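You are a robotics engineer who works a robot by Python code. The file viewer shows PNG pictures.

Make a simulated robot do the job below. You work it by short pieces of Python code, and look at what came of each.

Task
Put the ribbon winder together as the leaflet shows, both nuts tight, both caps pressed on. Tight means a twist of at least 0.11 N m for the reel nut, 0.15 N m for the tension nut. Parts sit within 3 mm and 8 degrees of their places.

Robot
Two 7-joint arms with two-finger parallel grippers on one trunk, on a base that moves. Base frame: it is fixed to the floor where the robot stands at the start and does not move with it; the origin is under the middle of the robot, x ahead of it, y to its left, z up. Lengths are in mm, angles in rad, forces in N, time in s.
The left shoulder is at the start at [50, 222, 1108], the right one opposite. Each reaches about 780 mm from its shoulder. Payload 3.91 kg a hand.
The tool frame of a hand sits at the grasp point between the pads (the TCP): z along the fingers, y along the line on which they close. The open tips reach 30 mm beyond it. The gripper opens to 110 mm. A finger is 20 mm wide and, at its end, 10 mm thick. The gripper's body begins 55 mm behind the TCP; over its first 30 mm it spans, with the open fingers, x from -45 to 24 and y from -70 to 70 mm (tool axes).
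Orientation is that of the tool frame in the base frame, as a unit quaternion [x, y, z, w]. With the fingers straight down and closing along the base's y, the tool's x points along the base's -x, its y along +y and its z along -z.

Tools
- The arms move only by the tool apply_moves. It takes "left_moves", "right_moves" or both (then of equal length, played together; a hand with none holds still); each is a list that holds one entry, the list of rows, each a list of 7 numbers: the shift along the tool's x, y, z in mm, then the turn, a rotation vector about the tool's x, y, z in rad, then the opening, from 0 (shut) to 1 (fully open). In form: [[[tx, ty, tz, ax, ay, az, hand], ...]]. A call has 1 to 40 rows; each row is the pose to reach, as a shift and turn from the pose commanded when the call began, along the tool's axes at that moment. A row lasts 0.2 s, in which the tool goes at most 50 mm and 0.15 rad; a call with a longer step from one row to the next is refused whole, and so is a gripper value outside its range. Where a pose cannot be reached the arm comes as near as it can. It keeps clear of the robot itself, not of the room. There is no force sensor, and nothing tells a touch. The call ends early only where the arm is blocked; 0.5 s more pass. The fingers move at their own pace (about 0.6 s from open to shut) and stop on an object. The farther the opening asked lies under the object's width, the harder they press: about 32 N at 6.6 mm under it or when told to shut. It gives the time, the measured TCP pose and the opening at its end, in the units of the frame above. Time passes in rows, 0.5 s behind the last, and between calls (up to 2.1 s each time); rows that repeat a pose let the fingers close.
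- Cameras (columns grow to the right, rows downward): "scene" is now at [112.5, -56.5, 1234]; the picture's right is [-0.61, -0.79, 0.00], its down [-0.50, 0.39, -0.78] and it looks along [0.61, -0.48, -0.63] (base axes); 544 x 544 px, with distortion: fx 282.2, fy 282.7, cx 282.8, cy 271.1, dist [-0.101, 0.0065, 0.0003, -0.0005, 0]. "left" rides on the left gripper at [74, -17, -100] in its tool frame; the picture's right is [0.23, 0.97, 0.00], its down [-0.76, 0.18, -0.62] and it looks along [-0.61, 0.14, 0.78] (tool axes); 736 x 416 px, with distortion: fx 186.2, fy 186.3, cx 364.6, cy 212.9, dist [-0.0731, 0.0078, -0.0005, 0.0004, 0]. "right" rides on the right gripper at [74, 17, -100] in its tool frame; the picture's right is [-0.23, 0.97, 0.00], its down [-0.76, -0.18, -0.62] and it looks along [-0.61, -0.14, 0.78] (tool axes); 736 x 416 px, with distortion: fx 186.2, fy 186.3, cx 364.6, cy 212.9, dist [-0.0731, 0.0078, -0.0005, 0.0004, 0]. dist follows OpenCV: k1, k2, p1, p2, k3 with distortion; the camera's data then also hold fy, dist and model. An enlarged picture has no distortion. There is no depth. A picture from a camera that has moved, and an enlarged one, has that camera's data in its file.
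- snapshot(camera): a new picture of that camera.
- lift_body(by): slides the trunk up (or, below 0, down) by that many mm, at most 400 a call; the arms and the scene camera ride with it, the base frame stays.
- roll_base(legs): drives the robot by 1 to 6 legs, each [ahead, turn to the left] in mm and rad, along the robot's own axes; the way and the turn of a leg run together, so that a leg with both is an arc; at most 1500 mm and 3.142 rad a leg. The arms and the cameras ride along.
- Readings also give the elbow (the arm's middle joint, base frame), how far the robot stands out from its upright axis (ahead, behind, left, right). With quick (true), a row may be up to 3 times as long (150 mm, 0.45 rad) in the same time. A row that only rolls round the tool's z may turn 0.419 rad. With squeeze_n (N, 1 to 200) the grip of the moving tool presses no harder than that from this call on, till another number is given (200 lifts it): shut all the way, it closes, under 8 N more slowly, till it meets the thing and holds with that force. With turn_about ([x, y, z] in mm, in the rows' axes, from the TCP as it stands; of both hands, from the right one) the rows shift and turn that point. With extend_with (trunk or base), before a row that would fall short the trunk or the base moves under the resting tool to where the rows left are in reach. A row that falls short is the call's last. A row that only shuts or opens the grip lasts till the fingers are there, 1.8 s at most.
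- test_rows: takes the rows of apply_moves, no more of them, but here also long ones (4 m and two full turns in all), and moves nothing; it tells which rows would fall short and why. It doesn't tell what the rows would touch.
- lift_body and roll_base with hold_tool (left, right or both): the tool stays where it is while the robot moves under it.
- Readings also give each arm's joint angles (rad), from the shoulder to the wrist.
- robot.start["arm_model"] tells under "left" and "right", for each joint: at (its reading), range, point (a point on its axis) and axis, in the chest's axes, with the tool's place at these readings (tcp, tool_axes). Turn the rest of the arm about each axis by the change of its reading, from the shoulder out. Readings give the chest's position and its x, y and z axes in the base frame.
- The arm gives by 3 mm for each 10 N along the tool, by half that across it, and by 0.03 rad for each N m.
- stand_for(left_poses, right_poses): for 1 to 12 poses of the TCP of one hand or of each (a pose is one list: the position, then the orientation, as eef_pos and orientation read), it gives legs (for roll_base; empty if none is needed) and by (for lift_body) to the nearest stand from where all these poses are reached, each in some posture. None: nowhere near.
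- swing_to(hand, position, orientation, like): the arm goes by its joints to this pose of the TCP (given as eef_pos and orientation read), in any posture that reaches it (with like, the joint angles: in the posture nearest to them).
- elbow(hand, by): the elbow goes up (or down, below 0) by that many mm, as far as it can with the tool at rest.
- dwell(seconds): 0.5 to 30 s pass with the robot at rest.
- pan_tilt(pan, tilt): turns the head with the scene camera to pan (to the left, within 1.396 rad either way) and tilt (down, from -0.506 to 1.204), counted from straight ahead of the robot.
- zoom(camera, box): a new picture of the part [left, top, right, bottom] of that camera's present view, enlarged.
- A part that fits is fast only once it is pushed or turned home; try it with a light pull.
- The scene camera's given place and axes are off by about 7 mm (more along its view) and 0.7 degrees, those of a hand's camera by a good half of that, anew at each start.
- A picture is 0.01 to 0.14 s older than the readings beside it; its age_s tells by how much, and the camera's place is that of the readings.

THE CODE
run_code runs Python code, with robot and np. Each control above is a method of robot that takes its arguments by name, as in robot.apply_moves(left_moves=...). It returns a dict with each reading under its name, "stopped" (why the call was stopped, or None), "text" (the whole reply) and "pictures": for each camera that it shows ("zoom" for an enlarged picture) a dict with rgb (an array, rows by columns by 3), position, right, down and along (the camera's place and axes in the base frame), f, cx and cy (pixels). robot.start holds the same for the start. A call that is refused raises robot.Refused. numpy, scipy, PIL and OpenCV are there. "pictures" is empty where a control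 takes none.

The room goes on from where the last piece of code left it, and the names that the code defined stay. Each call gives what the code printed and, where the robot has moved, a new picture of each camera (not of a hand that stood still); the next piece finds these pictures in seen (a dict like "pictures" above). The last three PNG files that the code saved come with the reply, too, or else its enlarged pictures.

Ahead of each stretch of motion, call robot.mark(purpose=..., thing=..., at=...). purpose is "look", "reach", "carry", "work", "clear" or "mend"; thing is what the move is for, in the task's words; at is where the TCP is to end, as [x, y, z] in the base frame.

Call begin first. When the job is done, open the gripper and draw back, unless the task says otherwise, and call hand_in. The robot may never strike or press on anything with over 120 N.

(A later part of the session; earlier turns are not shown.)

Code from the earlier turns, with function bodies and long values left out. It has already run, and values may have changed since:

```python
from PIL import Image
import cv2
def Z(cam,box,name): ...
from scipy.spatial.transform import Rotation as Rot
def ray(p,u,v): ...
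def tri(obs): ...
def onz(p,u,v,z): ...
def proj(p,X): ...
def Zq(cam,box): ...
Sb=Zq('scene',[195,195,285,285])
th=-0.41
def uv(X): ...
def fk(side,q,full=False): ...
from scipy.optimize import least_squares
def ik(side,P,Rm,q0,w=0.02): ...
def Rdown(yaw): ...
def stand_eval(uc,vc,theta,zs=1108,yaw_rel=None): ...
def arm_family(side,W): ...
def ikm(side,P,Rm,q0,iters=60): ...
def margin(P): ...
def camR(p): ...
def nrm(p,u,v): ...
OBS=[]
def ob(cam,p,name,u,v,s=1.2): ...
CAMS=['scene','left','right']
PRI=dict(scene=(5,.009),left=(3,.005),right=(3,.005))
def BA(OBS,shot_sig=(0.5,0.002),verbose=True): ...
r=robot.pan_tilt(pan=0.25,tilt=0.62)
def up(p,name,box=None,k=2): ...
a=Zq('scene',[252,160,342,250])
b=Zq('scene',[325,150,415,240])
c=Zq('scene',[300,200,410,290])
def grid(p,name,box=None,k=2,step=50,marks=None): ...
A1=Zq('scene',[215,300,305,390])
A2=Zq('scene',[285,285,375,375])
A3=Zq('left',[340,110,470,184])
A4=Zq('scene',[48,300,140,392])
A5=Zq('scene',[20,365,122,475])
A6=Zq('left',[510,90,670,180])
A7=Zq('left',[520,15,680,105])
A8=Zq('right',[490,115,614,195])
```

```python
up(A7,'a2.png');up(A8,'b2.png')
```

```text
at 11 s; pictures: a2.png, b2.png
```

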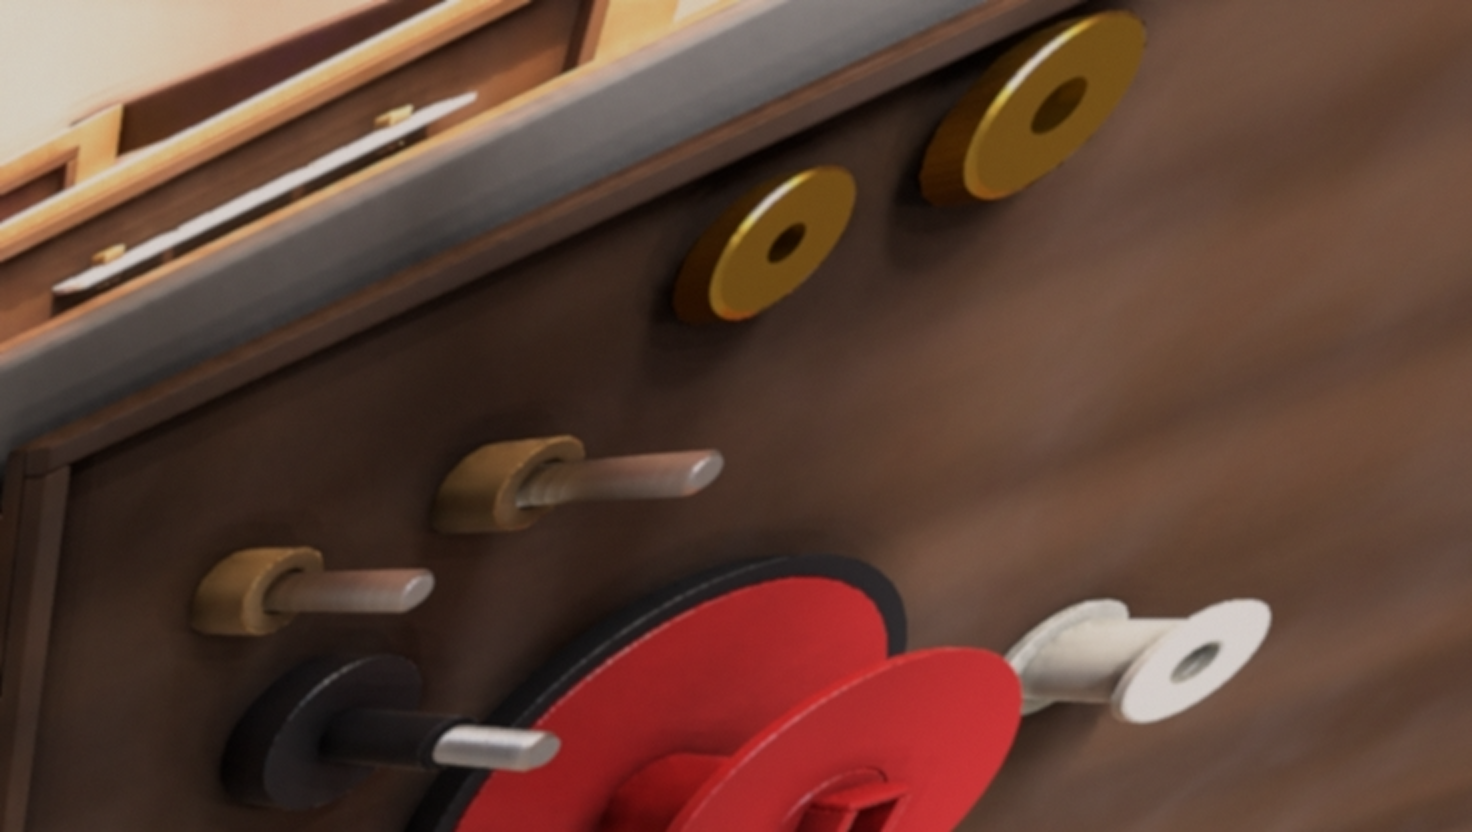

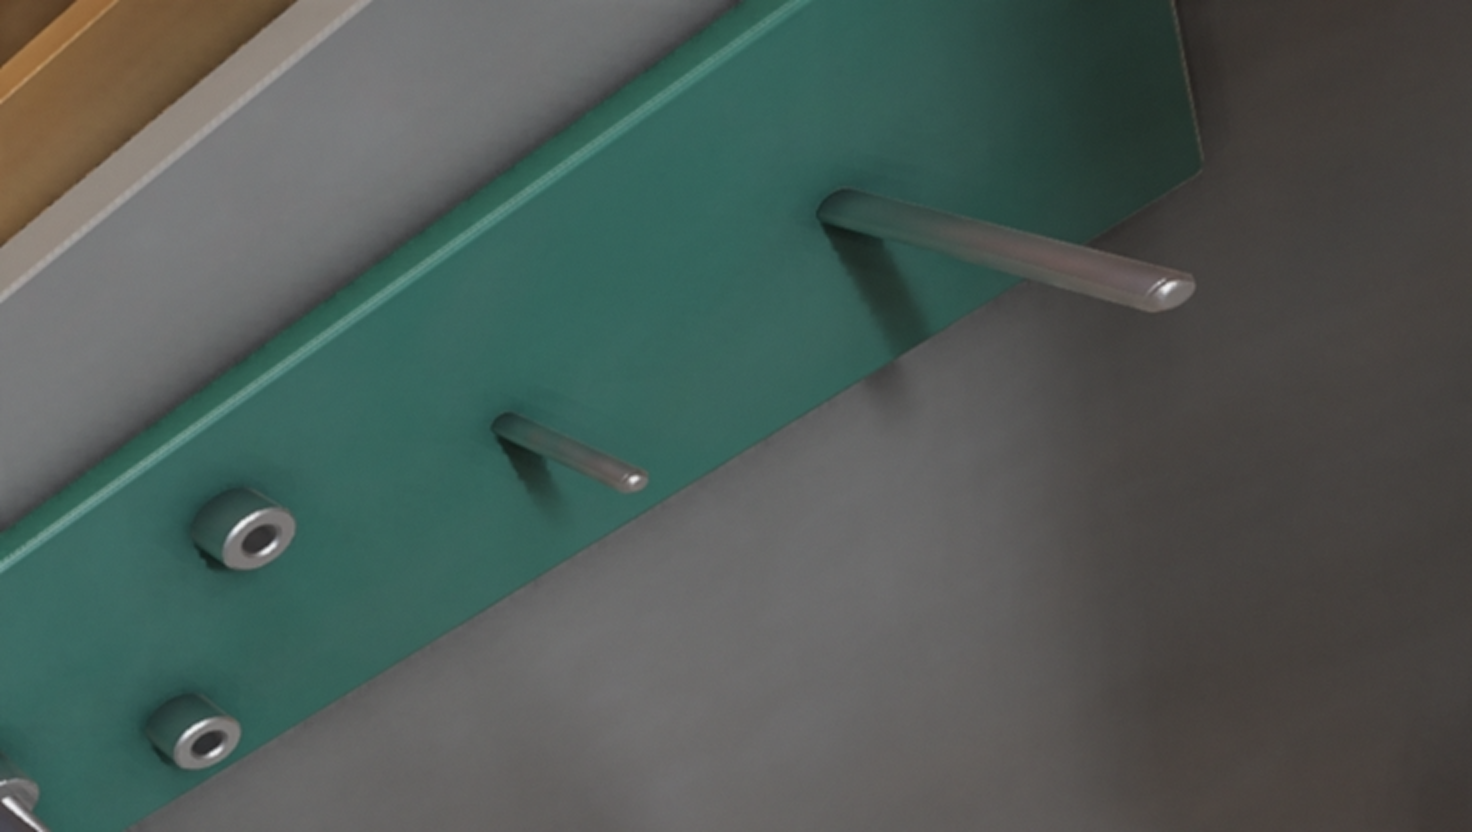

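```python
N0=len(OBS)
def ob2(cam,p,d,k=2,s=1.0):
    for nm,(U,V) in d.items(): ob(cam,p,nm,U/k,V/k,s)
ob2('scene',A1,dict(ax1=(303,334),ax1f=(346,691),ax2=(801,372),ax2f=(801,563)))
ob2('scene',A2,dict(sockF=(438,404),sockN=(393,703),stud=(814,290),studf=(786,430)))
ob2('left',A3,dict(ax1=(1276,458),ax1f=(1143,340),ax2=(856,525),ax2f=(816,457),sockN=(532,461),sockF=(461,723),stud=(225,762),studf=(229,702)))
ob2('right',A8,dict(ax1=(1174,293),ax1f=(840,208),ax2=(635,481),ax2f=(507,425),sockN=(260,539),sockF=(207,742)))
ob2('scene',A4,dict(steelL=(203,377),steelR=(518,304),washerR=(549,500),handle=(797,261),core=(887,511),spindle=(332,890)))
ob2('scene',A5,dict(drum=(236,80),spindle=(674,151),pin1=(448,479),pin2=(813,363),nutB=(226,855)))
ob2('left',A6,dict(core=(208,532),handle=(252,697),washerR=(366,566),steelR=(391,685),steelL=(575,628),blueR=(838,542),blueL=(1151,445),washerL=(1071,314),rollerM=(1287,73),drum=(965,227),spindle=(639,159)))
ob2('left',A7,dict(nutA=(1060,105),nutB=(787,243),pin1=(707,471),pin2=(417,591),spindle=(543,750),rollerM=(1196,662)))
M0=len(OBS)
ob('scene',Sb,'blueL',99,189);ob('scene',Sb,'blueR',263,168);ob('scene',Sb,'washerL',183,252.5)
PRE=set(range(N0))|set(range(M0,len(OBS)))
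def BA(OBS,shot_sig=(0.4,0.0015),verbose=True,show=None):
    names=sorted({o[3] for o in OBS});ni={n:i for i,n in enumerate(names)}
    keys=[];si=[]
    for o in OBS:
        k=(o[0],)+tuple(o[1].round(1))
        if k not in keys: keys.append(k)
        si.append(keys.index(k))
    si=np.array(si);ci=np.array([CAMS.index(o[0]) for o in OBS]);pi=np.array([ni[o[3]] for o in OBS])
    pre=np.array([i in PRE for i in range(len(OBS))],float)
    C=np.array([o[1] for o in OBS]);Rm=np.array([o[2] for o in OBS]);xy=np.array([o[4] for o in OBS]);sg=np.array([o[5] for o in OBS])
    X0=[]
    for n in names:
        A=np.eye(3)*1e-6;b=np.zeros(3)
        for o in OBS:
            if o[3]==n:
                d=o[2]@np.r_[o[4],1];d/=np.linalg.norm(d);M=np.eye(3)-np.outer(d,d);A+=M;b+=M@o[1]
        X0.append(np.linalg.solve(A,b))
    ns=len(keys);pr=np.r_[np.concatenate([[PRI[c][0]]*3+[PRI[c][1]]*3 for c in CAMS]),[5,5,.01],np.tile([shot_sig[0]]*3+[shot_sig[1]]*3,ns)]
    def f(x):
        m=(x[:len(pr)]*pr);cm=m[:18].reshape(3,6);od=m[18:21];sm=m[21:].reshape(ns,6);X=x[len(pr):].reshape(-1,3)
        d=cm[ci]+sm[si];Xp=X[pi]
        Xp=Xp+pre[:,None]*np.stack([od[0]-od[2]*Xp[:,1],od[1]+od[2]*Xp[:,0],0*Xp[:,0]],1)
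        c=np.einsum('nji,nj->ni',Rm,Xp-C)-d[:,:3]
        c=Rot.from_rotvec(d[:,3:]).inv().apply(c)
        return np.r_[((c[:,:2]/c[:,2:]-xy)/sg[:,None]).ravel(),x[:len(pr)]]
    s=least_squares(f,np.r_[np.zeros(len(pr)),np.ravel(X0)],loss='soft_l1',f_scale=2)
    m=s.x[:len(pr)]*pr;X=s.x[len(pr):].reshape(-1,3)
    cov=np.linalg.pinv(s.jac.T@s.jac);sd=np.sqrt(np.diag(cov))
    res=s.fun[:2*len(OBS)].reshape(-1,2)
    if verbose:
        print('rms',np.sqrt((res**2).mean()),[(i,OBS[i][0],OBS[i][3],res[i].round(1)) for i in np.where(np.abs(res).max(1)>2.5)[0]],'odo',m[18:20],m[20].round(4),'shot rms',np.sqrt((s.x[21:len(pr)].reshape(ns,6)**2).mean(0)))
        for i,c in enumerate(CAMS): print(c,m[6*i:6*i+3],np.degrees(m[6*i+3:6*i+6]),'sd',(sd[:len(pr)]*pr)[6*i:6*i+3],np.degrees((sd[:len(pr)]*pr)[6*i+3:6*i+6]))
    return {n:X[ni[n]] for n in names},{c:m[6*i:6*i+6] for i,c in enumerate(CAMS)},{n:sd[len(pr):].reshape(-1,3)[ni[n]] for n in names}
PT,MC,SD=BA(OBS)
for k,X in PT.items(): print(k,X,uv(X),SD[k])
```

```text
rms 0.5348594046542596 [(np.int64(68), 'scene', 'ax1f', array([-0.1, -3.1])), (np.int64(95), 'scene', 'drum', array([-2.7, -0. ]))] odo [ 0.07 -0.61] 0.0006 shot rms [0.08 0.19 0.16 0.48 0.17 0.14]
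scene [-2.87  4.52 -4.75] [ 0.17 -0.46 -0.44] sd [1.5  2.01 1.65] [0.11 0.17 0.14]
left [-2.01 -0.62 -2.08] [-0.15 -0.2   0.01] sd [1.49 2.04 2.19] [0.14 0.14 0.15]
right [2.01 2.16 3.27] [-0.12  0.    0.21] sd [1.92 2.07 2.14] [0.16 0.14 0.15]
ax1 [ 449.79 -710.89  894.18] [ 695.87 -472.68] [2.73 1.96 3.4 ]
ax1f [ 450.08 -711.04  817.4 ] [ 696.2  -472.71] [2.77 1.99 3.79]
ax2 [ 420.12 -778.54  859.74] [ 695.63 -546.56] [2.64 2.23 3.57]
ax2f [ 420.17 -778.45  817.26] [ 695.65 -546.45] [2.67 2.25 3.81]
blueL [ 807.31 -318.19  822.36] [867.23  29.98] [4.99 2.93 3.91]
blueR [ 777.19 -392.4   822.27] [869.19 -50.08] [4.77 2.64 3.89]
core [ 607.72 -550.54  835.92] [ 776.8  -262.67] [3.64 1.99 3.71]
crank [ 678.73 -104.04  820.67] [663.95 175.14] [4.68 3.62 4.22]
crankpin [ 687.7  -146.81  858.33] [689.23 139.49] [5.52 3.47 4.47]
drum [ 625.39 -406.14  874.88] [ 735.45 -123.19] [3.74 2.21 3.53]
handle [ 679.76 -557.88  841.53] [ 845.8  -240.68] [4.12 2.18 3.71]
nutA [ 513.47 -330.62  825.15] [602.7  -98.55] [3.12 2.25 3.78]
nutB [ 499.17 -375.03  824.89] [ 607.29 -144.97] [3.   2.05 3.76]
pin1 [ 510.68 -423.85  865.61] [ 637.31 -185.16] [3.02 1.91 3.54]
pin2 [ 489.99 -475.17  865.48] [ 638.79 -240.47] [2.89 1.76 3.53]
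redw [ 739.35 -168.47  817.67] [745.23 140.2 ] [6.32 3.5  5.03]
rollerL [ 822.08 -184.57  843.33] [827.52 158.41] [7.74 3.65 5.17]
rollerM [ 671.93 -314.32  840.2 ] [741.53 -20.43] [4.09 2.62 3.75]
sockF [ 406.7  -878.34  832.04] [ 723.11 -643.43] [2.73 2.78 3.76]
sockN [ 369.54 -823.6   832.11] [ 667.2  -608.04] [2.43 2.42 3.73]
spindle [ 540.72 -468.66  880.9 ] [ 682.72 -214.28] [3.19 1.87 3.45]
steelL [ 749.67 -461.68  823.76] [ 871.57 -124.59] [4.58 2.42 3.84]
steelR [ 728.75 -512.74  823.93] [ 872.74 -179.76] [4.44 2.32 3.82]
stud [ 360.52 -912.84  867.71] [ 694.51 -693.48] [2.53 3.01 3.64]
studf [ 360.91 -913.29  835.58] [ 695.04 -693.74] [2.59 3.11 4.01]
tabFL [601.45   9.68 812.44] [547.75 248.62] [6.37 4.32 7.32]
washerL [ 744.72 -329.14  813.15] [814.19  -5.01] [4.58 2.74 3.93]
washerR [ 681.17 -503.52  812.76] [ 825.42 -190.27] [4.14 2.2  3.87]
at 11 s; pictures: none, as the robot has not moved
```

```python
from scipy.ndimage import map_coordinates, gaussian_filter
def cor(p,cam):
    q=dict(p);R=camR(p);m=MC[cam];q['position']=np.array(p['position'])+R@m[:3];R2=R@Rot.from_rotvec(m[3:]).as_matrix()
    q['right'],q['down'],q['along']=R2.T;q['cam']=cam;return q
def circ(c,r,angs,R=None):
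    d=np.stack([np.cos(angs),np.sin(angs),0*angs],1)*r
    if R is not None: d=d@R.T
    return np.asarray(c)+d
def edges(p,P,Pout,w=6,sig=1.0,pol=0):
    if '_g' not in p: p['_g']=[gaussian_filter(p['rgb'][:,:,i].astype(float),sig) for i in range(3)]
    a=proj(p,P);b=proj(p,Pout)
    n=b-a;n/=np.linalg.norm(n,axis=1)[:,None]
    return a,n
def fitc(views,c0,r0,free='xyr',w=(8,4,2.5),R=None,N=72,pol=0,show=None,quiet=False):
    """views: list of (pic(corrected), arcs or None); arcs: list of (deg0,deg1) measured from the side facing the camera"""
    c=np.array(c0,float);r=r0
    for ww in w:
        data=[]
        for p,arcs in views:
            if '_g' not in p: p['_g']=[gaussian_filter(p['rgb'][:,:,i].astype(float),1.0) for i in range(3)]
            dc=np.array(p['position'])-c
            if R is not None: dc=R.T@dc
            a0=np.arctan2(dc[1],dc[0])
            ang=np.arange(N)*360/N-180
            if arcs is not None: ang=np.array([a for a in ang if any((a-lo)%360<=(hi-lo) for lo,hi in arcs)])
            ang=np.radians(ang)+a0
            a=proj(p,circ(c,r,ang,R));t=proj(p,circ(c,r,ang+1e-3,R))-a;n=np.stack([t[:,1],-t[:,0]],1);n/=np.linalg.norm(n,axis=1)[:,None]
            n*=np.sign(((a-proj(p,c))*n).sum(1))[:,None]
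            s=np.arange(-ww,ww+.01,.25);Q=a[:,None]+s[None,:,None]*n[:,None]-.5
            I=np.stack([map_coordinates(g,[Q[...,1],Q[...,0]],order=3,prefilter=False,mode='nearest') for g in p['_g']],-1)
            G=np.gradient(I,axis=1);g=np.linalg.norm(G,axis=2) if pol==0 else np.clip(pol*G.sum(2),0,None)
            g2=g*np.exp(-(s/(1.5*ww))**2)
            j=g2.argmax(1);st=g[np.arange(len(j)),j]
            H,W=p['rgb'].shape[:2]
            ok=(j>0)&(j<len(s)-1)&(st>0.25*np.median(st))&(a[:,0]>3)&(a[:,0]<W-3)&(a[:,1]>3)&(a[:,1]<H-3)
            E=a+s[j][:,None]*n
            data.append((p,ang[ok],E[ok],n[ok]))
        def unpack(x):
            cc=c.copy();rr=r;i=0
            for ch in free:
                if ch=='r': rr=r+x[i]
                else: cc['xyz'.index(ch)]+=x[i]
                i+=1
            return cc,rr
        def f(x):
            cc,rr=unpack(x)
            return np.concatenate([((proj(p,circ(cc,rr,ang,R))-E)*n).sum(1) for p,ang,E,n in data])
        s=least_squares(f,np.zeros(len(free)),loss='cauchy',f_scale=0.7)
        c,r=unpack(s.x)
    if not quiet: print('fit',c.round(2),'r',round(r,2),'medres',np.median(np.abs(s.fun)).round(2),'n',len(s.fun))
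    if show:
        ims=[]
        for p,ang,E,n in data: ims.append(crop_overlay(p,[circ(c,r,np.linspace(0,2*np.pi,73),R)],E))
        Image.fromarray(np.hstack(ims)).save(show)
    return c,r
def crop_overlay(p,curves,E=None,size=600,pad=1.5,ctr=None,half=None):
    al=np.vstack([proj(p,c) for c in curves]);m=(al.max(0)+al.min(0))/2 if ctr is None else ctr
    h=max((al.max(0)-al.min(0)).max()/2*pad,25) if half is None else half
    k=size/(2*h);M=np.array([[k,0,-(m[0]-h)*k+.5*k-.5],[0,k,-(m[1]-h)*k+.5*k-.5]])
    im=cv2.warpAffine(p['rgb'],M,(size,size),flags=cv2.INTER_CUBIC).copy()
    T=lambda a:((a-(m-h))*k-.5)
    cols=[(0,255,0),(255,255,0),(0,255,255),(255,0,255)]
    for i,c in enumerate(curves):
        for a in T(proj(p,c)): cv2.circle(im,tuple((a*16).astype(int).tolist()),14,cols[i%4],-1,cv2.LINE_AA,4)
    if E is not None:
        for a in T(E): cv2.circle(im,tuple((a*16).astype(int).tolist()),14,(255,0,255),-1,cv2.LINE_AA,4)
    return im
def rad(p,c,U,V,k=2):
    X=onz(p,U/k,V/k,c[2]);return round(float(np.linalg.norm(X[:2]-c[:2])),2)
cA1,cA2,cA4,cA5=[cor(p,'scene') for p in (A1,A2,A4,A5)];cA3,cA6,cA7=[cor(p,'left') for p in (A3,A6,A7)]
for nm,r0,pp in [('washerR',11,(cA4,cA6)),('steelR',17,(cA4,cA6)),('core',16,(cA4,cA6))]:
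    c=PT[nm]-[0,0,3 if nm=='steelR' else 0]
    print(nm);fitc([(p,[(90,270)]) for p in pp],c,r0,'xyzr',w=(10,6,3))
print('washer hole');fitc([(cA4,None)],PT['washerR'],4.3,'xyr',show='a2.png')
print('washerL hole');fitc([(cA6,None)],PT['washerL'],4.3,'xyr',w=(3,2))
print('washerL');fitc([(cA6,[(90,270)])],PT['washerL'],11,'xyr',w=(4,2))
print('ax1',rad(cA1,PT['ax1f'],320,695),rad(cA1,PT['ax1f'],372,688),'ax2',rad(cA1,PT['ax2f'],783,563),rad(cA1,PT['ax2f'],820,563))
F1=Zq('left',[230,135,354,205]);F2=Zq('left',[390,170,514,240])
up(F1,'b2.png');up(F2,'c2.png')
```

```text
washerR
fit [ 683.65 -503.19  811.09] r 10.95 medres 0.25 n 74
steelR
fit [ 731.15 -512.49  820.23] r 16.9 medres 0.25 n 74
core
fit [ 609.86 -550.47  833.97] r 15.03 medres 0.24 n 74
washer hole
fit [ 681.39 -503.32  812.76] r 4.33 medres 0.04 n 72
washerL hole
fit [ 745.1  -329.43  813.15] r 3.99 medres 0.19 n 72
washerL
fit [ 745.74 -329.44  813.15] r 10.94 medres 0.14 n 37
ax1 4.16 3.96 ax2 3.01 3.02
at 11 s; pictures: a2.png, b2.png, c2.png
```

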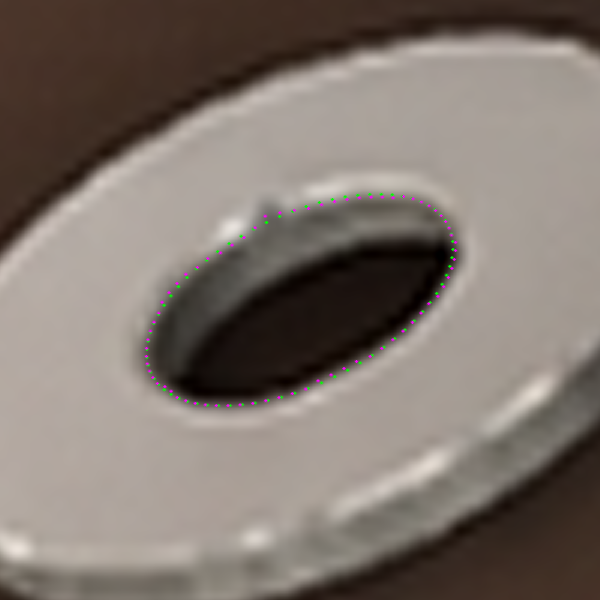

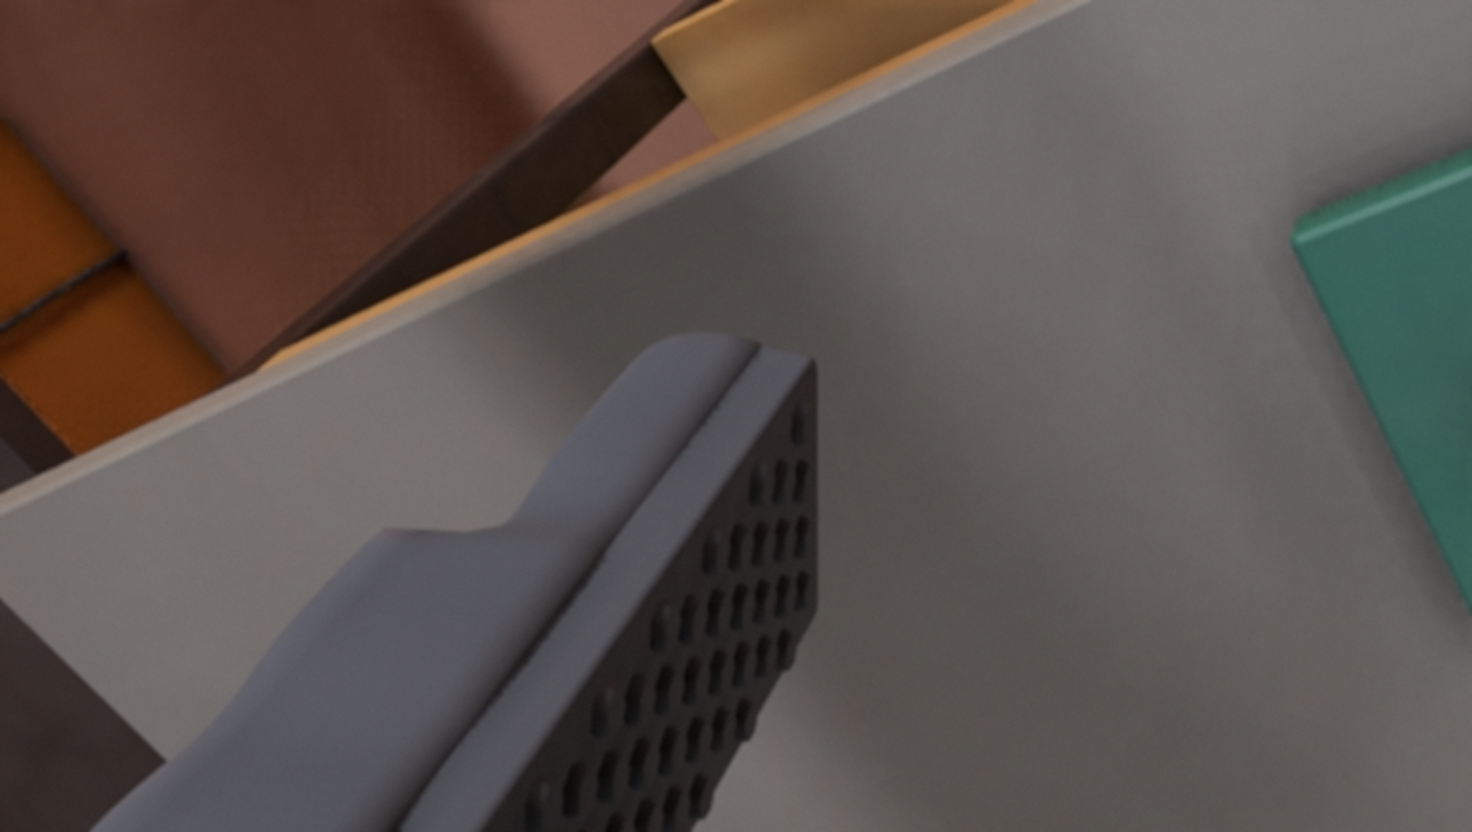

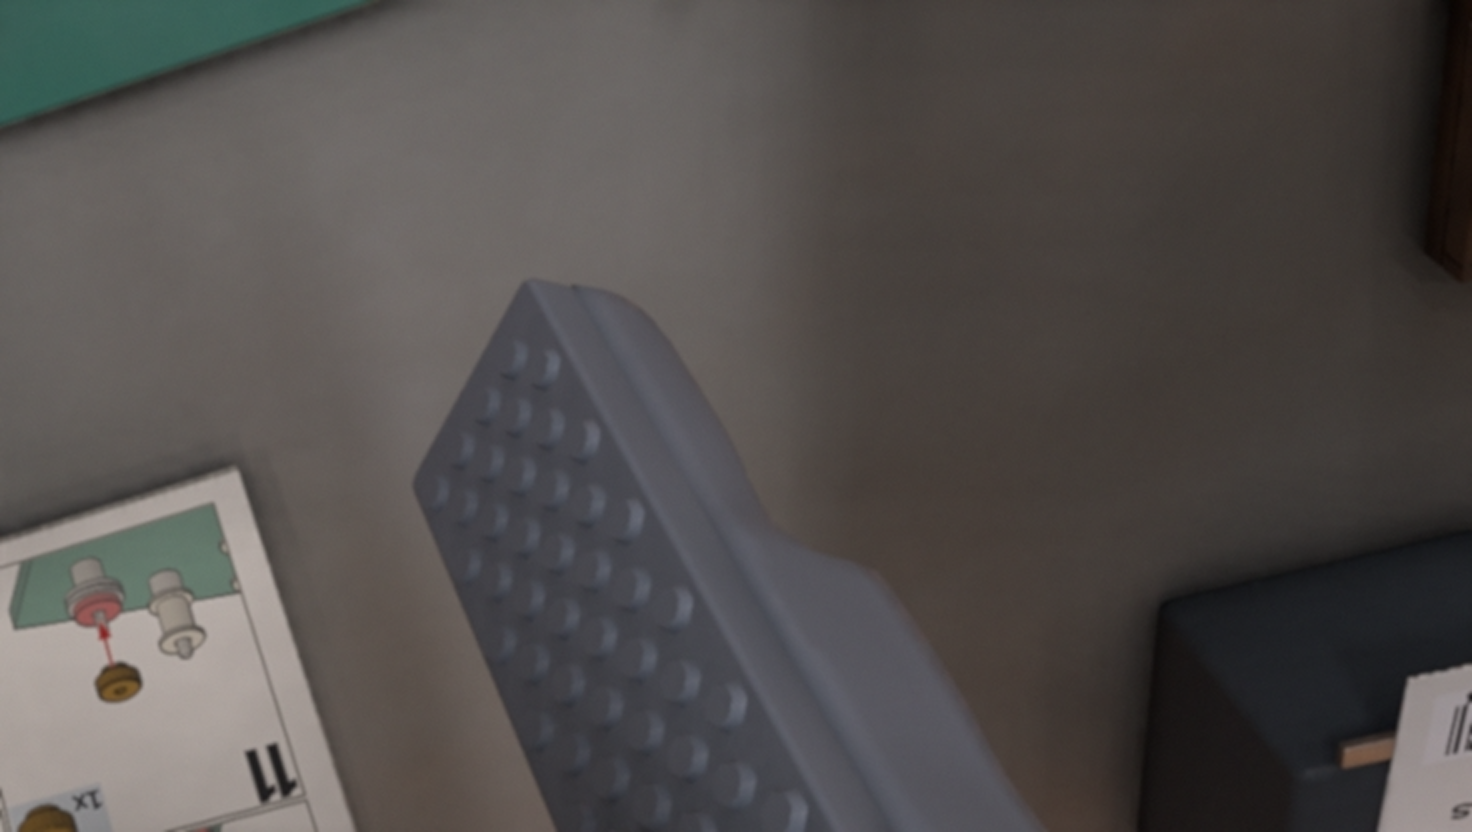

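```python
LAST=r
def pose(r,side):
    return np.array(r[side+'_eef_pos'],float),Rot.from_quat(r[side+'_orientation']).as_matrix()
HC={}
for side in ('left','right'):
    ts=[];Rs=[]
    for rr,pp in [(robot.start,robot.start['pictures'][side]),(r,A3 if side=='left' else A8)]:
        P,R=pose(rr,side);ts.append(R.T@(pp['position']-P));Rs.append(R.T@camR(pp))
        print(side,ts[-1],Rs[-1].T.round(4).tolist())
```

```text
left [ 73.33 -16.05 -99.93] [[0.2264, 0.974, 0.003], [-0.7616, 0.1789, -0.6229], [-0.6073, 0.1387, 0.7823]]
left [  72.54  -17.03 -100.76] [[0.2247, 0.9744, -0.0006], [-0.7607, 0.175, -0.625], [-0.6089, 0.1409, 0.7806]]
right [ 72.3  19.  -99. ] [[-0.2275, 0.9738, -0.0013], [-0.7614, -0.1787, -0.6231], [-0.607, -0.1408, 0.7821]]
right [ 74.52  18.39 -99.8 ] [[-0.2269, 0.9739, 0.0002], [-0.7609, -0.1771, -0.6243], [-0.6079, -0.1418, 0.7812]]
at 11 s; pictures: none, as the robot has not moved
```

```python
for side in ('left','right'):
    for rr,pp in [(robot.start,robot.start['pictures'][side]),(r,A3 if side=='left' else A8)]:
        Pc=np.array(rr['chest position']);Rc=np.array(rr['chest axes']).T
        P,R=pose(rr,side);pf,Rf=fk(side,rr[side+'_joint angles'])
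        print(side,'cam',Rc.T@(pp['position']-Pc),(Rc.T@camR(pp)).T.round(4).tolist())
        print('   tcp',Rc.T@(P-Pc),Rot.from_matrix(Rc.T@R).as_quat().round(4).tolist(),'fk',pf)
s=robot.snapshot(camera='left');print(s['text']);print(s['pictures']['left']['position'],A3['position'],F1['position'],seen['left']['position'])
print(repr(r['left_orientation']),repr(r['left_eef_pos']))
```

```text
left cam [329.4 -37.2 163.9] [[-0.2283, 0.9736, -0.001], [0.7612, 0.1792, 0.6233], [0.607, 0.1415, -0.782]]
   tcp [402.7 -20.8  64. ] [-0.001, 1.0, 0.001, 0.0] fk [402.98 -21.19  65.69]
left cam [330.2  -38.72 165.6 ] [[-0.2282, 0.9736, 0.0001], [0.7612, 0.1783, 0.6235], [0.6071, 0.1423, -0.7818]]
   tcp [402.5  -21.53  64.7 ] [-0.0018, 1.0, -0.0005, -0.0009] fk [403.23 -21.28  65.48]
right cam [ 204.4 -273.2  149.5] [[0.2275, 0.9738, 0.0013], [0.7614, -0.1787, 0.6231], [0.607, -0.1408, -0.7821]]
   tcp [ 276.7 -292.2   50.5] [0.0, 1.0, 0.0, 0.0] fk [ 277.05 -293.26   51.01]
right cam [ 202.35 -275.18  151.1 ] [[0.2278, 0.9737, -0.0002], [0.7607, -0.1778, 0.6243], [0.6078, -0.1423, -0.7812]]
   tcp [ 276.85 -293.63   51.3 ] [0.0004, 1.0, 0.0, 0.0] fk [ 277.5  -293.42   50.95]
taken
[ 221.9 -749.9 1273. ] [ 221.9 -749.9 1273. ] [ 221.9 -749.9 1273. ] [ 221.9 -749.9 1273. ]
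[0.484, 0.875, 0.0, -0.001] [274.7, -802.2, 1172.1]
at 11 s; pictures: none, as the robot has not moved
```

```python
def orth(M):
    U,_,Vt=np.linalg.svd(M);return U@Vt
MNT=dict(left=(np.array([74.,-17.3,-100]),orth(np.array([[0.2277,0.9737,0],[-0.7612,0.1782,-0.6235],[-0.6072,0.1420,0.7817]]).T)),
         right=(np.array([74.,17.3,-100]),orth(np.array([[-0.2277,0.9737,0],[-0.7612,-0.1782,-0.6235],[-0.6072,-0.1420,0.7817]]).T)))
def intool(p,side,corr=True):
    q=dict(p);t,R=MNT[side];q['position']=t.copy();q['right'],q['down'],q['along']=R.T
    return cor(q,side) if corr else q
for corr in (False,True):
    f1,f2=intool(F1,'left',corr),intool(F2,'left',corr)
    print([onz(p,U/2,V/2,30) for p,U,V in [(f1,816,358),(f1,817,608),(f2,528,279),(f2,413,484)]])
F3=Zq('scene',[300,120,390,210]);F4=Zq('scene',[440,135,530,225])
up(F3,'b2.png');up(F4,'c2.png')
```

```text
[array([  7.35, -53.92,  30.  ]), array([-11.89, -53.81,  30.  ]), array([ 7.64, 59.59, 30.  ]), array([-11.98,  59.6 ,  30.  ])]
[array([  7.53, -57.13,  30.  ]), array([-11.98, -57.07,  30.  ]), array([ 7.68, 57.57, 30.  ]), array([-12.18,  57.58,  30.  ])]
at 11 s; pictures: b2.png, c2.png
```

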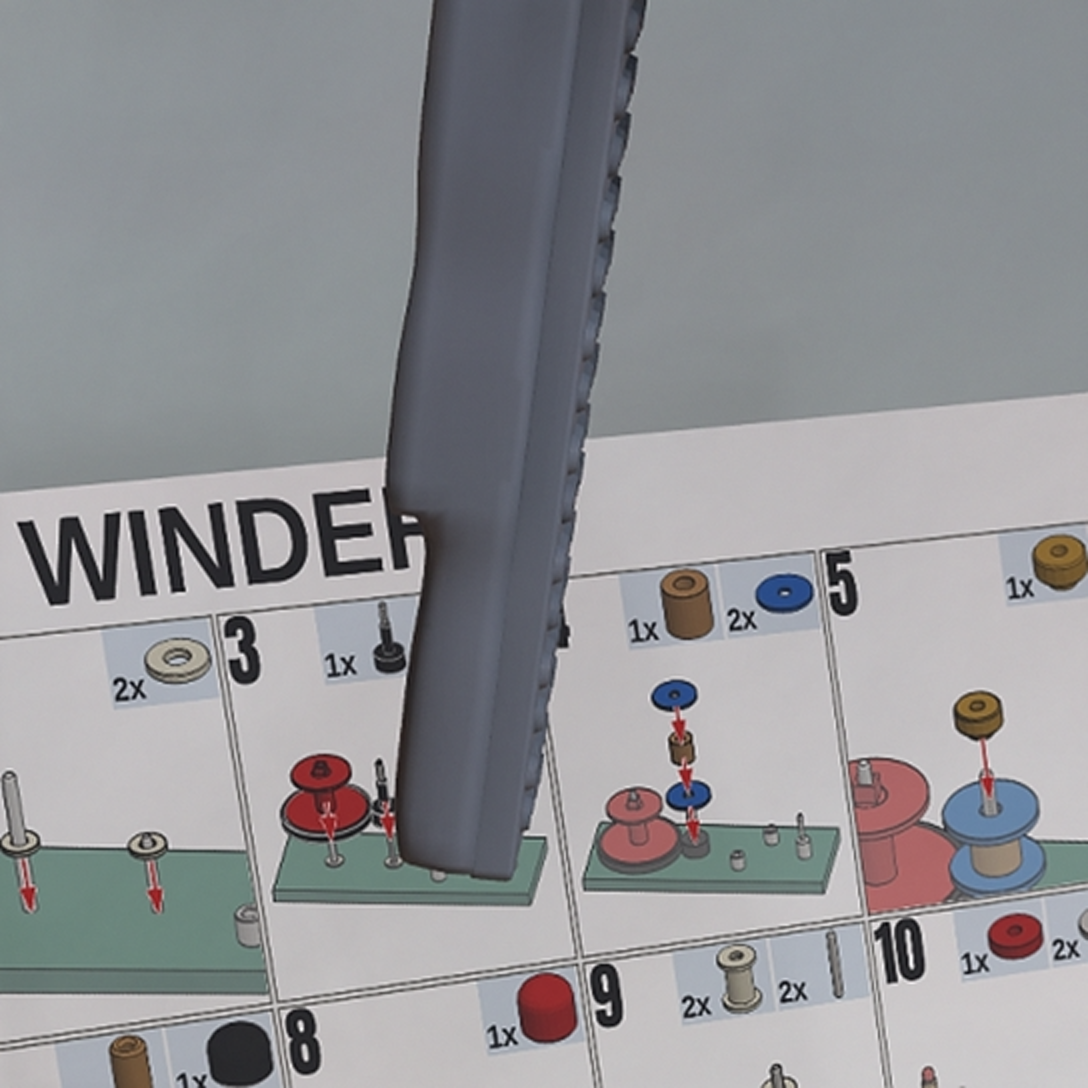

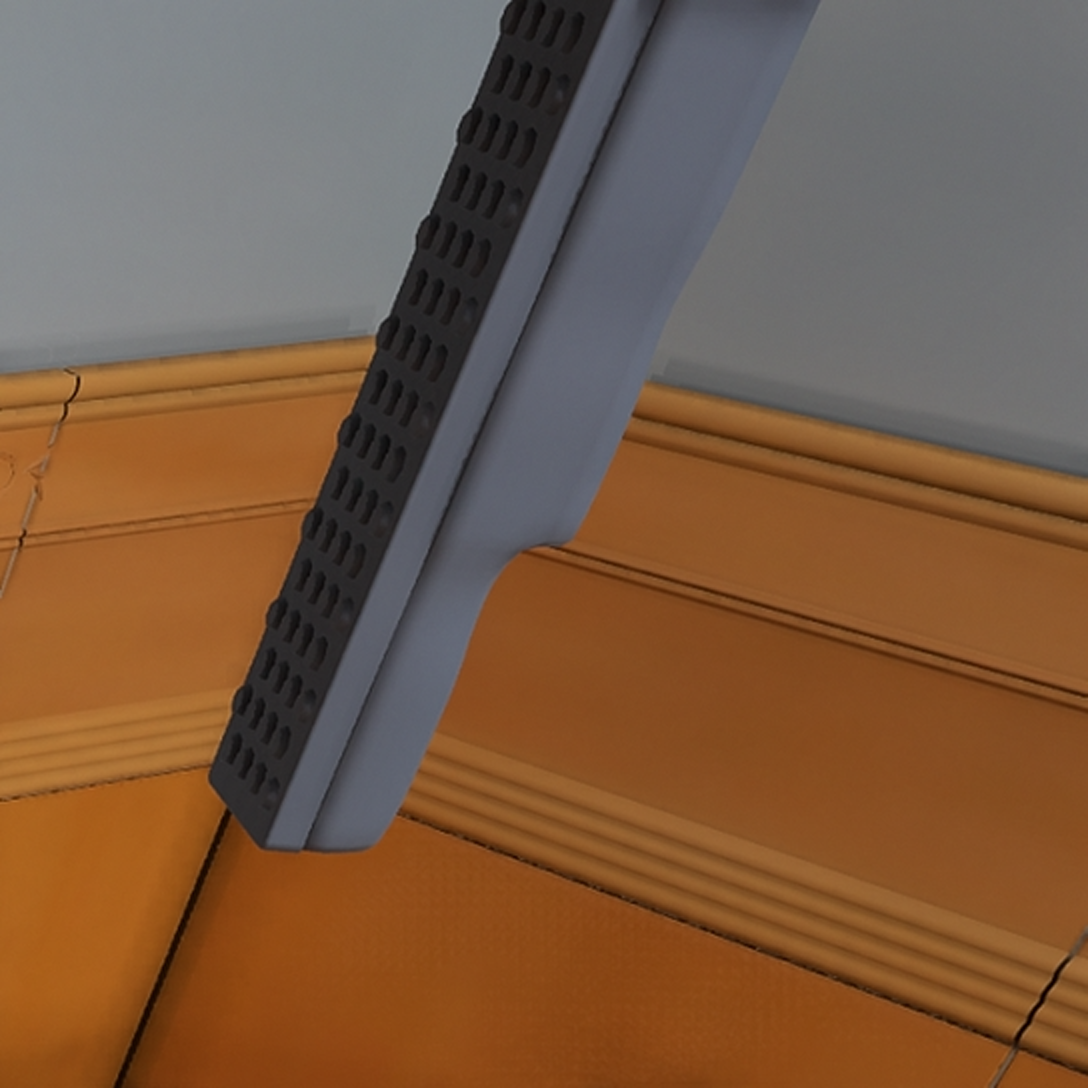

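```python
FOB=[] # (side, sx, sy, width, xy, sigma)
def fob(side,p,sx,sy,w,U,V,k=2): FOB.append((side,sx,sy,w,nrm(p,U/k,V/k),1.0/p['f']))
fob('left',F1,1,-1,110,816,358);fob('left',F1,-1,-1,110,817,608);fob('left',F2,1,1,110,528,279);fob('left',F2,-1,1,110,413,484)
SFO=[] # scene views of tips: (pic, toolP, toolR, sx, sy, w, xy)
Pl,Rl=pose(r,'left')
for p,sx,sy,U,V in [(F3,1,1,513,879),(F4,1,-1,266,850),(F4,-1,-1,210,778)]:
    SFO.append((np.array(p['position']),camR(p),Pl,Rl,sx,sy,110,nrm(p,U/2,V/2)))
    o,d=ray(cor(p,'scene'),U/2,V/2);o=Rl.T@(o-Pl);d=Rl.T@d;print(o+d*(sx*9.5-o[0])/d[0])
G1=Zq('right',[230,170,354,240]);G2=Zq('right',[385,135,509,205])
up(G1,'b2.png');up(G2,'c2.png')
```

```text
[ 9.5  55.25 26.15]
[  9.5  -56.21  26.65]
[ -9.5  -55.97  26.44]
at 11 s; pictures: b2.png, c2.png
```

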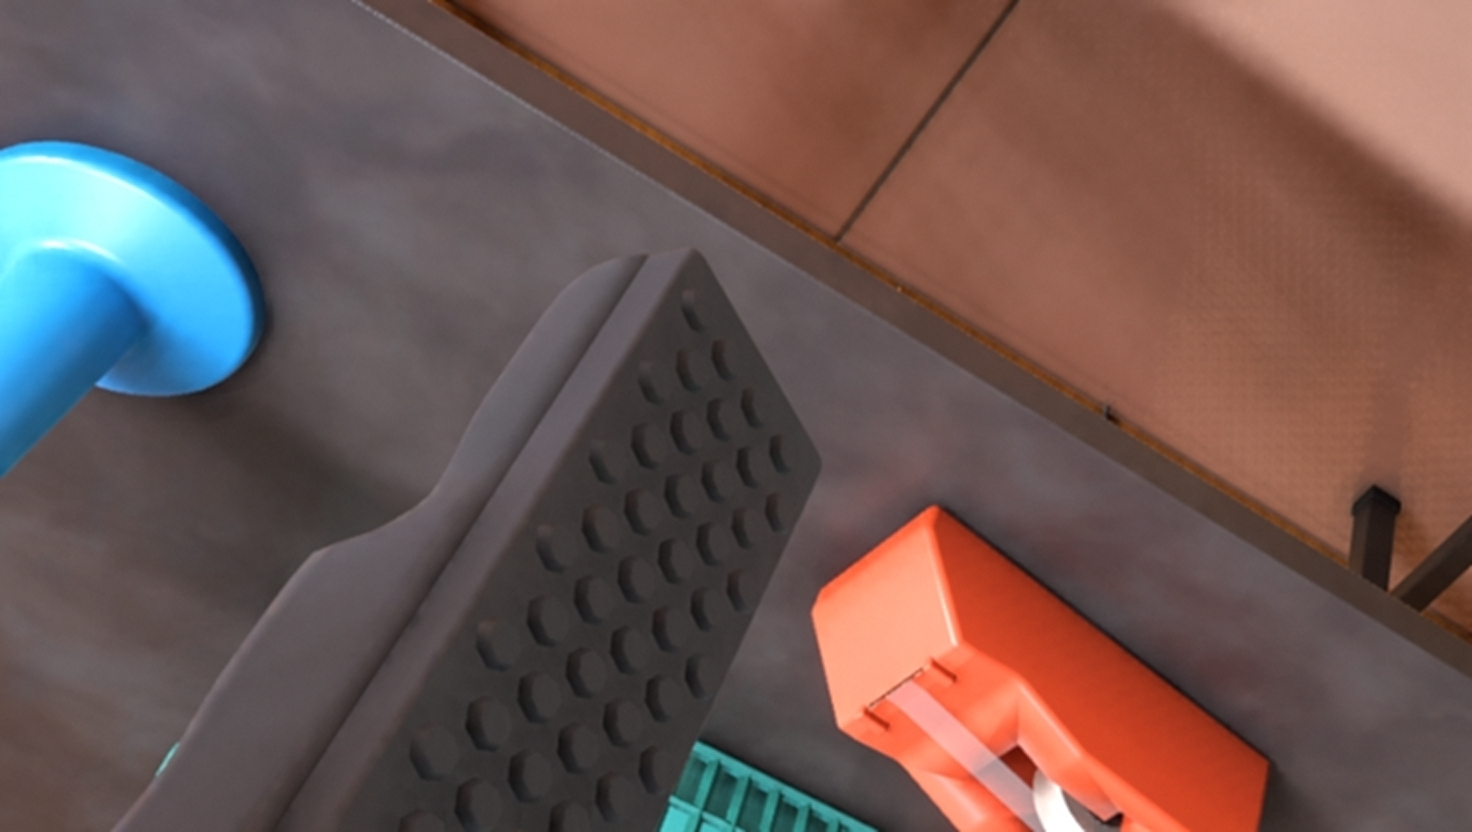

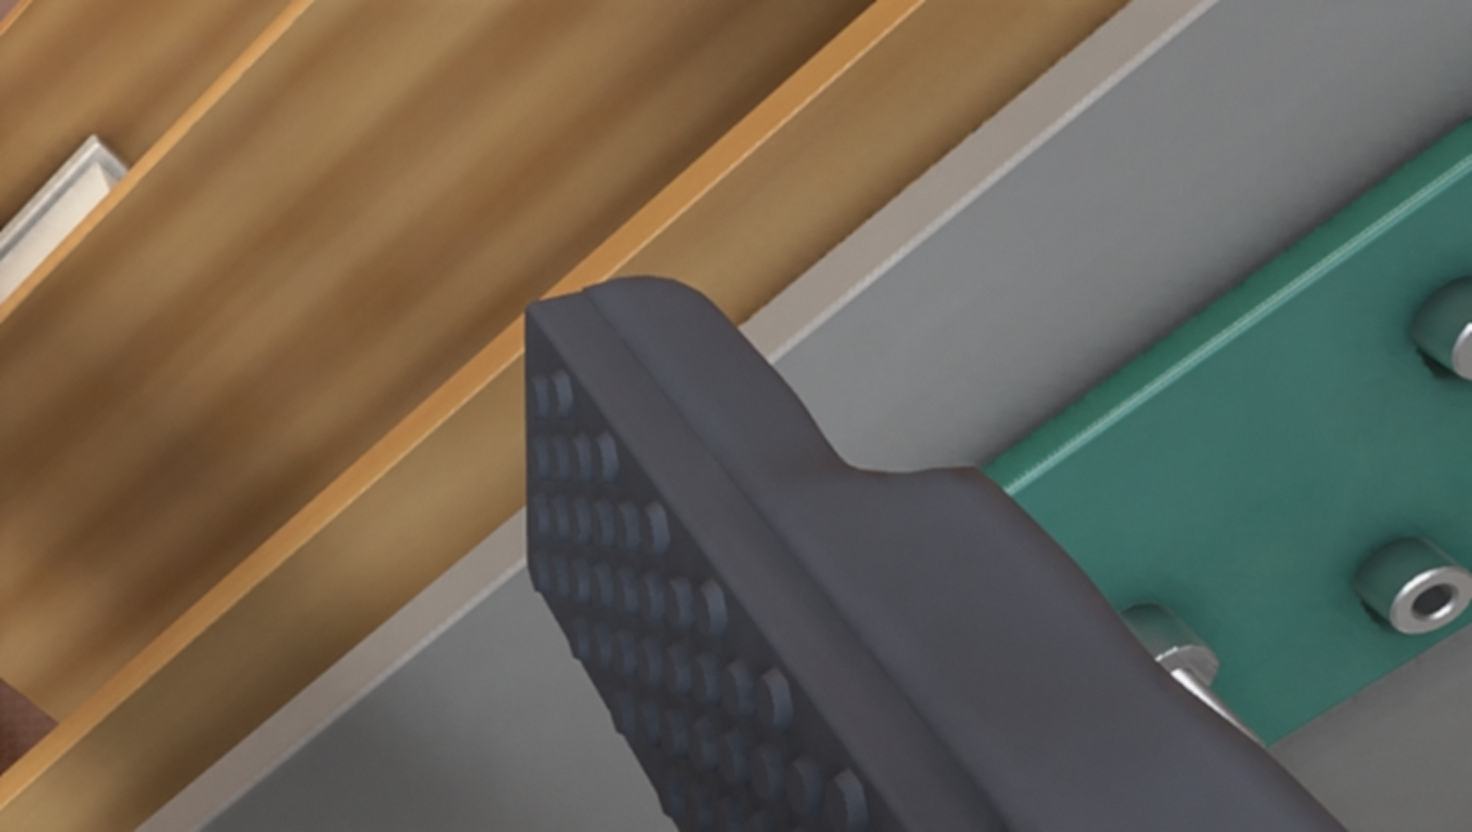

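```python
fob('right',G1,1,-1,110.1,692,246);fob('right',G1,-1,-1,110.1,822,461);fob('right',G2,1,1,110.1,526,303);fob('right',G2,-1,1,110.1,527,566)
def BA(OBS,verbose=True):
    names=sorted({o[3] for o in OBS});ni={n:i for i,n in enumerate(names)}
    keys=[];si=[]
    for o in OBS:
        k=(o[0],)+tuple(o[1].round(1))
        if k not in keys: keys.append(k)
        si.append(keys.index(k))
    si=np.array(si);ci=np.array([CAMS.index(o[0]) for o in OBS]);pi=np.array([ni[o[3]] for o in OBS])
    C=np.array([o[1] for o in OBS]);Rm=np.array([o[2] for o in OBS]);xy=np.array([o[4] for o in OBS]);sg=np.array([o[5] for o in OBS])
    X0=[]
    for n in names:
        A=np.eye(3)*1e-6;b=np.zeros(3)
        for o in OBS:
            if o[3]==n:
                d=o[2]@np.r_[o[4],1];d/=np.linalg.norm(d);M=np.eye(3)-np.outer(d,d);A+=M;b+=M@o[1]
        X0.append(np.linalg.solve(A,b))
    ns=len(keys);ss=[[.8]*3+[.001]*3 if k not in FUSED else [.35]*3+[.0008]*3 for k in keys]
    pr=np.r_[np.concatenate([[PRI[c][0]]*3+[PRI[c][1]]*3 for c in CAMS]),[.7,.4,2.],np.ravel(ss)]
    def f(x):
        m=(x[:len(pr)]*pr);cm=m[:18].reshape(3,6);fg=m[18:21]+[9.7,.7,27];sm=m[21:].reshape(ns,6);X=x[len(pr):].reshape(-1,3)
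        d=cm[ci]+sm[si];Xp=X[pi]
        c=np.einsum('nji,nj->ni',Rm,Xp-C)-d[:,:3]
        c=Rot.from_rotvec(d[:,3:]).inv().apply(c)
        ex=[];Rc=Rot.from_rotvec(cm[:,3:]).as_matrix()
        for side,sx,sy,w,a,s_ in FOB:
            t,R=MNT[side];i=CAMS.index(side);cc=Rc[i].T@(R.T@(np.array([sx*fg[0],sy*(w/2+fg[1]),fg[2]])-t)-cm[i,:3]);ex.append((cc[:2]/cc[2]-a)/s_)
        for Pc,Rs,Pt,Rt,sx,sy,w,a in SFO:
            cc=Rc[0].T@(Rs.T@(Pt+Rt@np.array([sx*fg[0],sy*(w/2+fg[1]),fg[2]])-Pc)-cm[0,:3]);ex.append((cc[:2]/cc[2]-a)*cc[2]/1.5)
        return np.r_[((c[:,:2]/c[:,2:]-xy)/sg[:,None]).ravel(),np.ravel(ex),x[:len(pr)]]
    s=least_squares(f,np.r_[np.zeros(len(pr)),np.ravel(X0)],loss='soft_l1',f_scale=2)
    m=s.x[:len(pr)]*pr;X=s.x[len(pr):].reshape(-1,3)
    cov=np.linalg.pinv(s.jac.T@s.jac);sd=np.sqrt(np.diag(cov))
    res=s.fun[:2*len(OBS)].reshape(-1,2)
    global FG,SHOT
    FG=m[18:21]+[9.7,.7,27];SHOT=dict(zip(keys,m[21:].reshape(ns,6)))
    if verbose:
        print('rms',np.sqrt((res**2).mean()).round(2),[(int(i),OBS[i][0],OBS[i][3],res[i].round(1)) for i in np.where(np.abs(res).max(1)>2.5)[0]],'finger',FG,'fres',np.abs(s.fun[2*len(OBS):2*len(OBS)+2*len(FOB)]).max().round(1),'shot rms',np.sqrt((s.x[21:len(pr)].reshape(ns,6)**2).mean(0)))
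        for i,c in enumerate(CAMS): print(c,m[6*i:6*i+3],np.degrees(m[6*i+3:6*i+6]),'sd',(sd[:len(pr)]*pr)[6*i:6*i+3],np.degrees((sd[:len(pr)]*pr)[6*i+3:6*i+6]))
    return {n:X[ni[n]] for n in names},{c:m[6*i:6*i+6] for i,c in enumerate(CAMS)},{n:sd[len(pr):].reshape(-1,3)[ni[n]] for n in names}
FUSED=set()
PT,MC,SD=BA(OBS)
for k in ['ax1','ax1f','ax2','washerR','washerL','stud','drum']: print(k,PT[k],SD[k])

from scipy.spatial.transform import Slerp
from scipy.interpolate import CubicSpline, PchipInterpolator
HEAD=np.arctan2(0.8491,0.5283)*-1
CMD={}
for s_ in ('left','right'):
    CMD[s_]=[np.array(r[s_+'_eef_pos'],float),Rdown(HEAD+np.pi),1.0]
print(CMD, Rot.from_matrix(CMD['left'][1]).as_quat())
def yaw_of(R): return np.arctan2(R[1,0],R[0,0])
def plan(side,wps,vmax=42,wmax=0.135,acc=22,blend=25,n=None):
    """wps: list of (pos, R or unwrapped yaw change list, opening). Returns world poses per row; corners are rounded by blend (mm)."""
    P0_,R0_,g0=CMD[side]
    Ps=[P0_]+[np.array(w[0],float) for w in wps];Rs=[R0_]+[w[1] for w in wps];gs=[g0]+[w[2] for w in wps]
    ang=[np.linalg.norm(Rot.from_matrix(Rs[i].T@Rs[i+1]).as_rotvec()) for i in range(len(wps))]
    L=[max(np.linalg.norm(Ps[i+1]-Ps[i]),ang[i]*vmax/wmax,1e-3) for i in range(len(wps))]
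    S=np.r_[0,np.cumsum(L)];Ps=np.array(Ps);sl=Slerp(S,Rot.from_matrix(np.array(Rs)))
    def pos(s):
        p=np.array([np.interp(s,S,Ps[:,j]) for j in range(3)])
        for i in range(1,len(S)-1):
            b=min(blend,L[i-1]*.45,L[i]*.45)
            if abs(s-S[i])<b:
                t=(s-S[i]+b)/(2*b);a=Ps[i]+(Ps[i-1]-Ps[i])*b/L[i-1];c=Ps[i]+(Ps[i+1]-Ps[i])*b/L[i]
                p=(1-t)**2*a+2*t*(1-t)*Ps[i]+t*t*c
        return p
    T=S[-1];N=1
    while True:
        v=np.minimum(vmax,acc*(np.minimum(np.arange(N),np.arange(N)[::-1])+.5))
        if v.sum()>=T and (n is None or N>=n): break
        N+=1
    ss=np.minimum(np.cumsum(v)/v.sum()*T,T)
    return [(pos(s),sl(s).as_matrix(),float(np.interp(s,S,gs))) for s in ss]
def torows(side,poses):
    P,R,_=CMD[side]
    return [[*map(float,R.T@(p-P)),*map(float,Rot.from_matrix(R.T@Rm).as_rotvec()),float(np.clip(g,0,1))] for p,Rm,g in poses]
HIST=[]
def play(left=None,right=None,quiet=False,**kw):
    global LAST
    d={s:p for s,p in (('left',left),('right',right)) if p is not None}
    n=max(len(p) for p in d.values())
    d={s:p+[p[-1]]*(n-len(p)) for s,p in d.items()}
    r=robot.apply_moves(**{s+'_moves':[torows(s,p)] for s,p in d.items()},**kw);LAST=r
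    for s,p in d.items():
        CMD[s]=[p[-1][0].copy(),p[-1][1].copy(),p[-1][2]]
        P,R=pose(r,s)
        HIST.append((s,CMD[s][0].copy(),CMD[s][1].copy(),r))
        if not quiet: print(s,'t',r['t'],'rows',n,'pos',P,'err',P-CMD[s][0],'rot err',Rot.from_matrix(R@CMD[s][1].T).as_rotvec().round(4).tolist(),'w',r[s+'_width'],'q',r[s+'_joint angles'],'elbow',r[s+'_elbow'],'chest',r['chest position'])
    if r['stopped']: print('STOPPED',r['stopped'],r['text'])
    return r
def test(side,poses):
    r=robot.test_rows(**{side+'_moves':[torows(side,poses)]});print(len(poses),r['text'][:600]);return r
D=np.radians
```

```text
rms 0.54 [(68, 'scene', 'ax1f', array([ 0. , -3.2])), (95, 'scene', 'drum', array([-2.8, -0. ]))] finger [ 9.56  0.72 26.51] fres 0.9 shot rms [0.61 0.34 0.25 0.29 0.16 0.16]
scene [-3.67  4.88 -5.06] [ 0.18 -0.43 -0.45] sd [0.84 1.48 1.2 ] [0.1  0.09 0.07]
left [-1.62 -0.71 -1.89] [-0.13 -0.22  0.  ] sd [0.26 0.96 1.31] [0.11 0.09 0.05]
right [5.41 1.   3.68] [-0.18 -0.11  0.21] sd [0.27 0.96 1.3 ] [0.12 0.09 0.05]
ax1 [ 450.   -710.24  894.17] [0.91 0.83 1.75]
ax1f [ 450.27 -710.4   817.54] [1.   0.89 1.8 ]
ax2 [ 420.2  -777.7   860.06] [0.96 0.89 1.8 ]
washerR [ 681.28 -502.93  812.77] [1.26 0.97 1.89]
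washerL [ 744.81 -328.56  813.05] [1.45 1.02 1.96]
stud [ 360.57 -911.74  868.26] [1.03 1.22 1.94]
drum [ 625.51 -405.55  874.81] [1.08 0.88 1.81]
{'left': [array([ 274.7, -802.2, 1172.1]), array([[-0.53,  0.85,  0.  ],
       [ 0.85,  0.53,  0.  ],
       [ 0.  ,  0.  , -1.  ]]), 1.0], 'right': [array([ -22.7, -839.3, 1158.7]), array([[-0.53,  0.85,  0.  ],
       [ 0.85,  0.53,  0.  ],
       [ 0.  ,  0.  , -1.  ]]), 1.0]} [0.49 0.87 0.   0.  ]
at 11 s; pictures: none, as the robot has not moved
```

```python
cA1,cA2,cA4,cA5=[cor(p,'scene') for p in (A1,A2,A4,A5)];cA3,cA6,cA7=[cor(p,'left') for p in (A3,A6,A7)]
X,e=tri([(cA4,349/2,539/2),(cA6,486/2,531/2)]);print('redcap',X,uv(X),e)
TIP=26.5
YT=th   # yaw with the camera on the far side, closing along the table's edge
def at(xy,ztip): return np.array([xy[0],xy[1],ztip+TIP])
W=PT['washerR']
y0=yaw_of(CMD['left'][1]);print(np.degrees(y0))
ps=plan('left',[(at(W,945),Rdown(YT),0.32),(at(W,850),Rdown(YT),0.32)],blend=60)
test('left',ps)
```

```text
redcap [ 696.51 -472.29  813.46] [ 827.04 -155.51] [0.03, 0.03]
121.88938648404859
23 every row is in reach
at 11 s; pictures: scene
```

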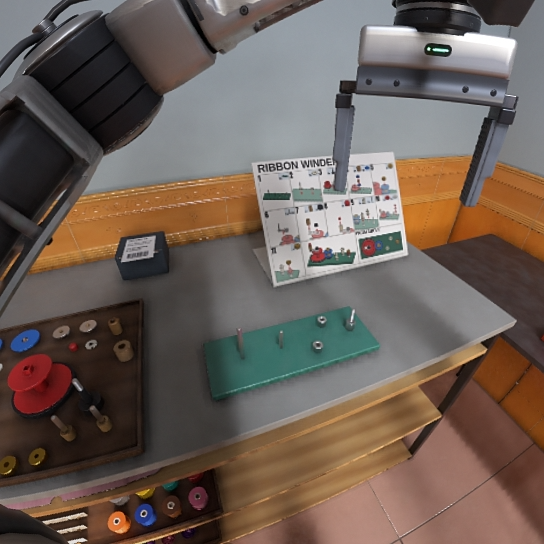

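```python
Yw=YT+D(50)
robot.mark(purpose='reach',thing='white washer',at=at(W,811).tolist())
ps=plan('left',[(at(W,945),Rdown(Yw),0.32),(at(W,850),Rdown(Yw),0.32)],blend=60)
r=play(ps)
```

```text
left t 15.2 rows 18 pos [ 680.9 -502.8  877.4] err [-0.38  0.13  0.9 ] rot err [0.001, 0.0044, 0.0055] w 34.8 q [1.578, 1.538, -1.71, 1.735, 1.553, -1.443, -1.463] elbow [562.9, -241.7, 1106.4] chest [80.3, -449.1, 1107.4]
at 15 s; pictures: scene, left
```

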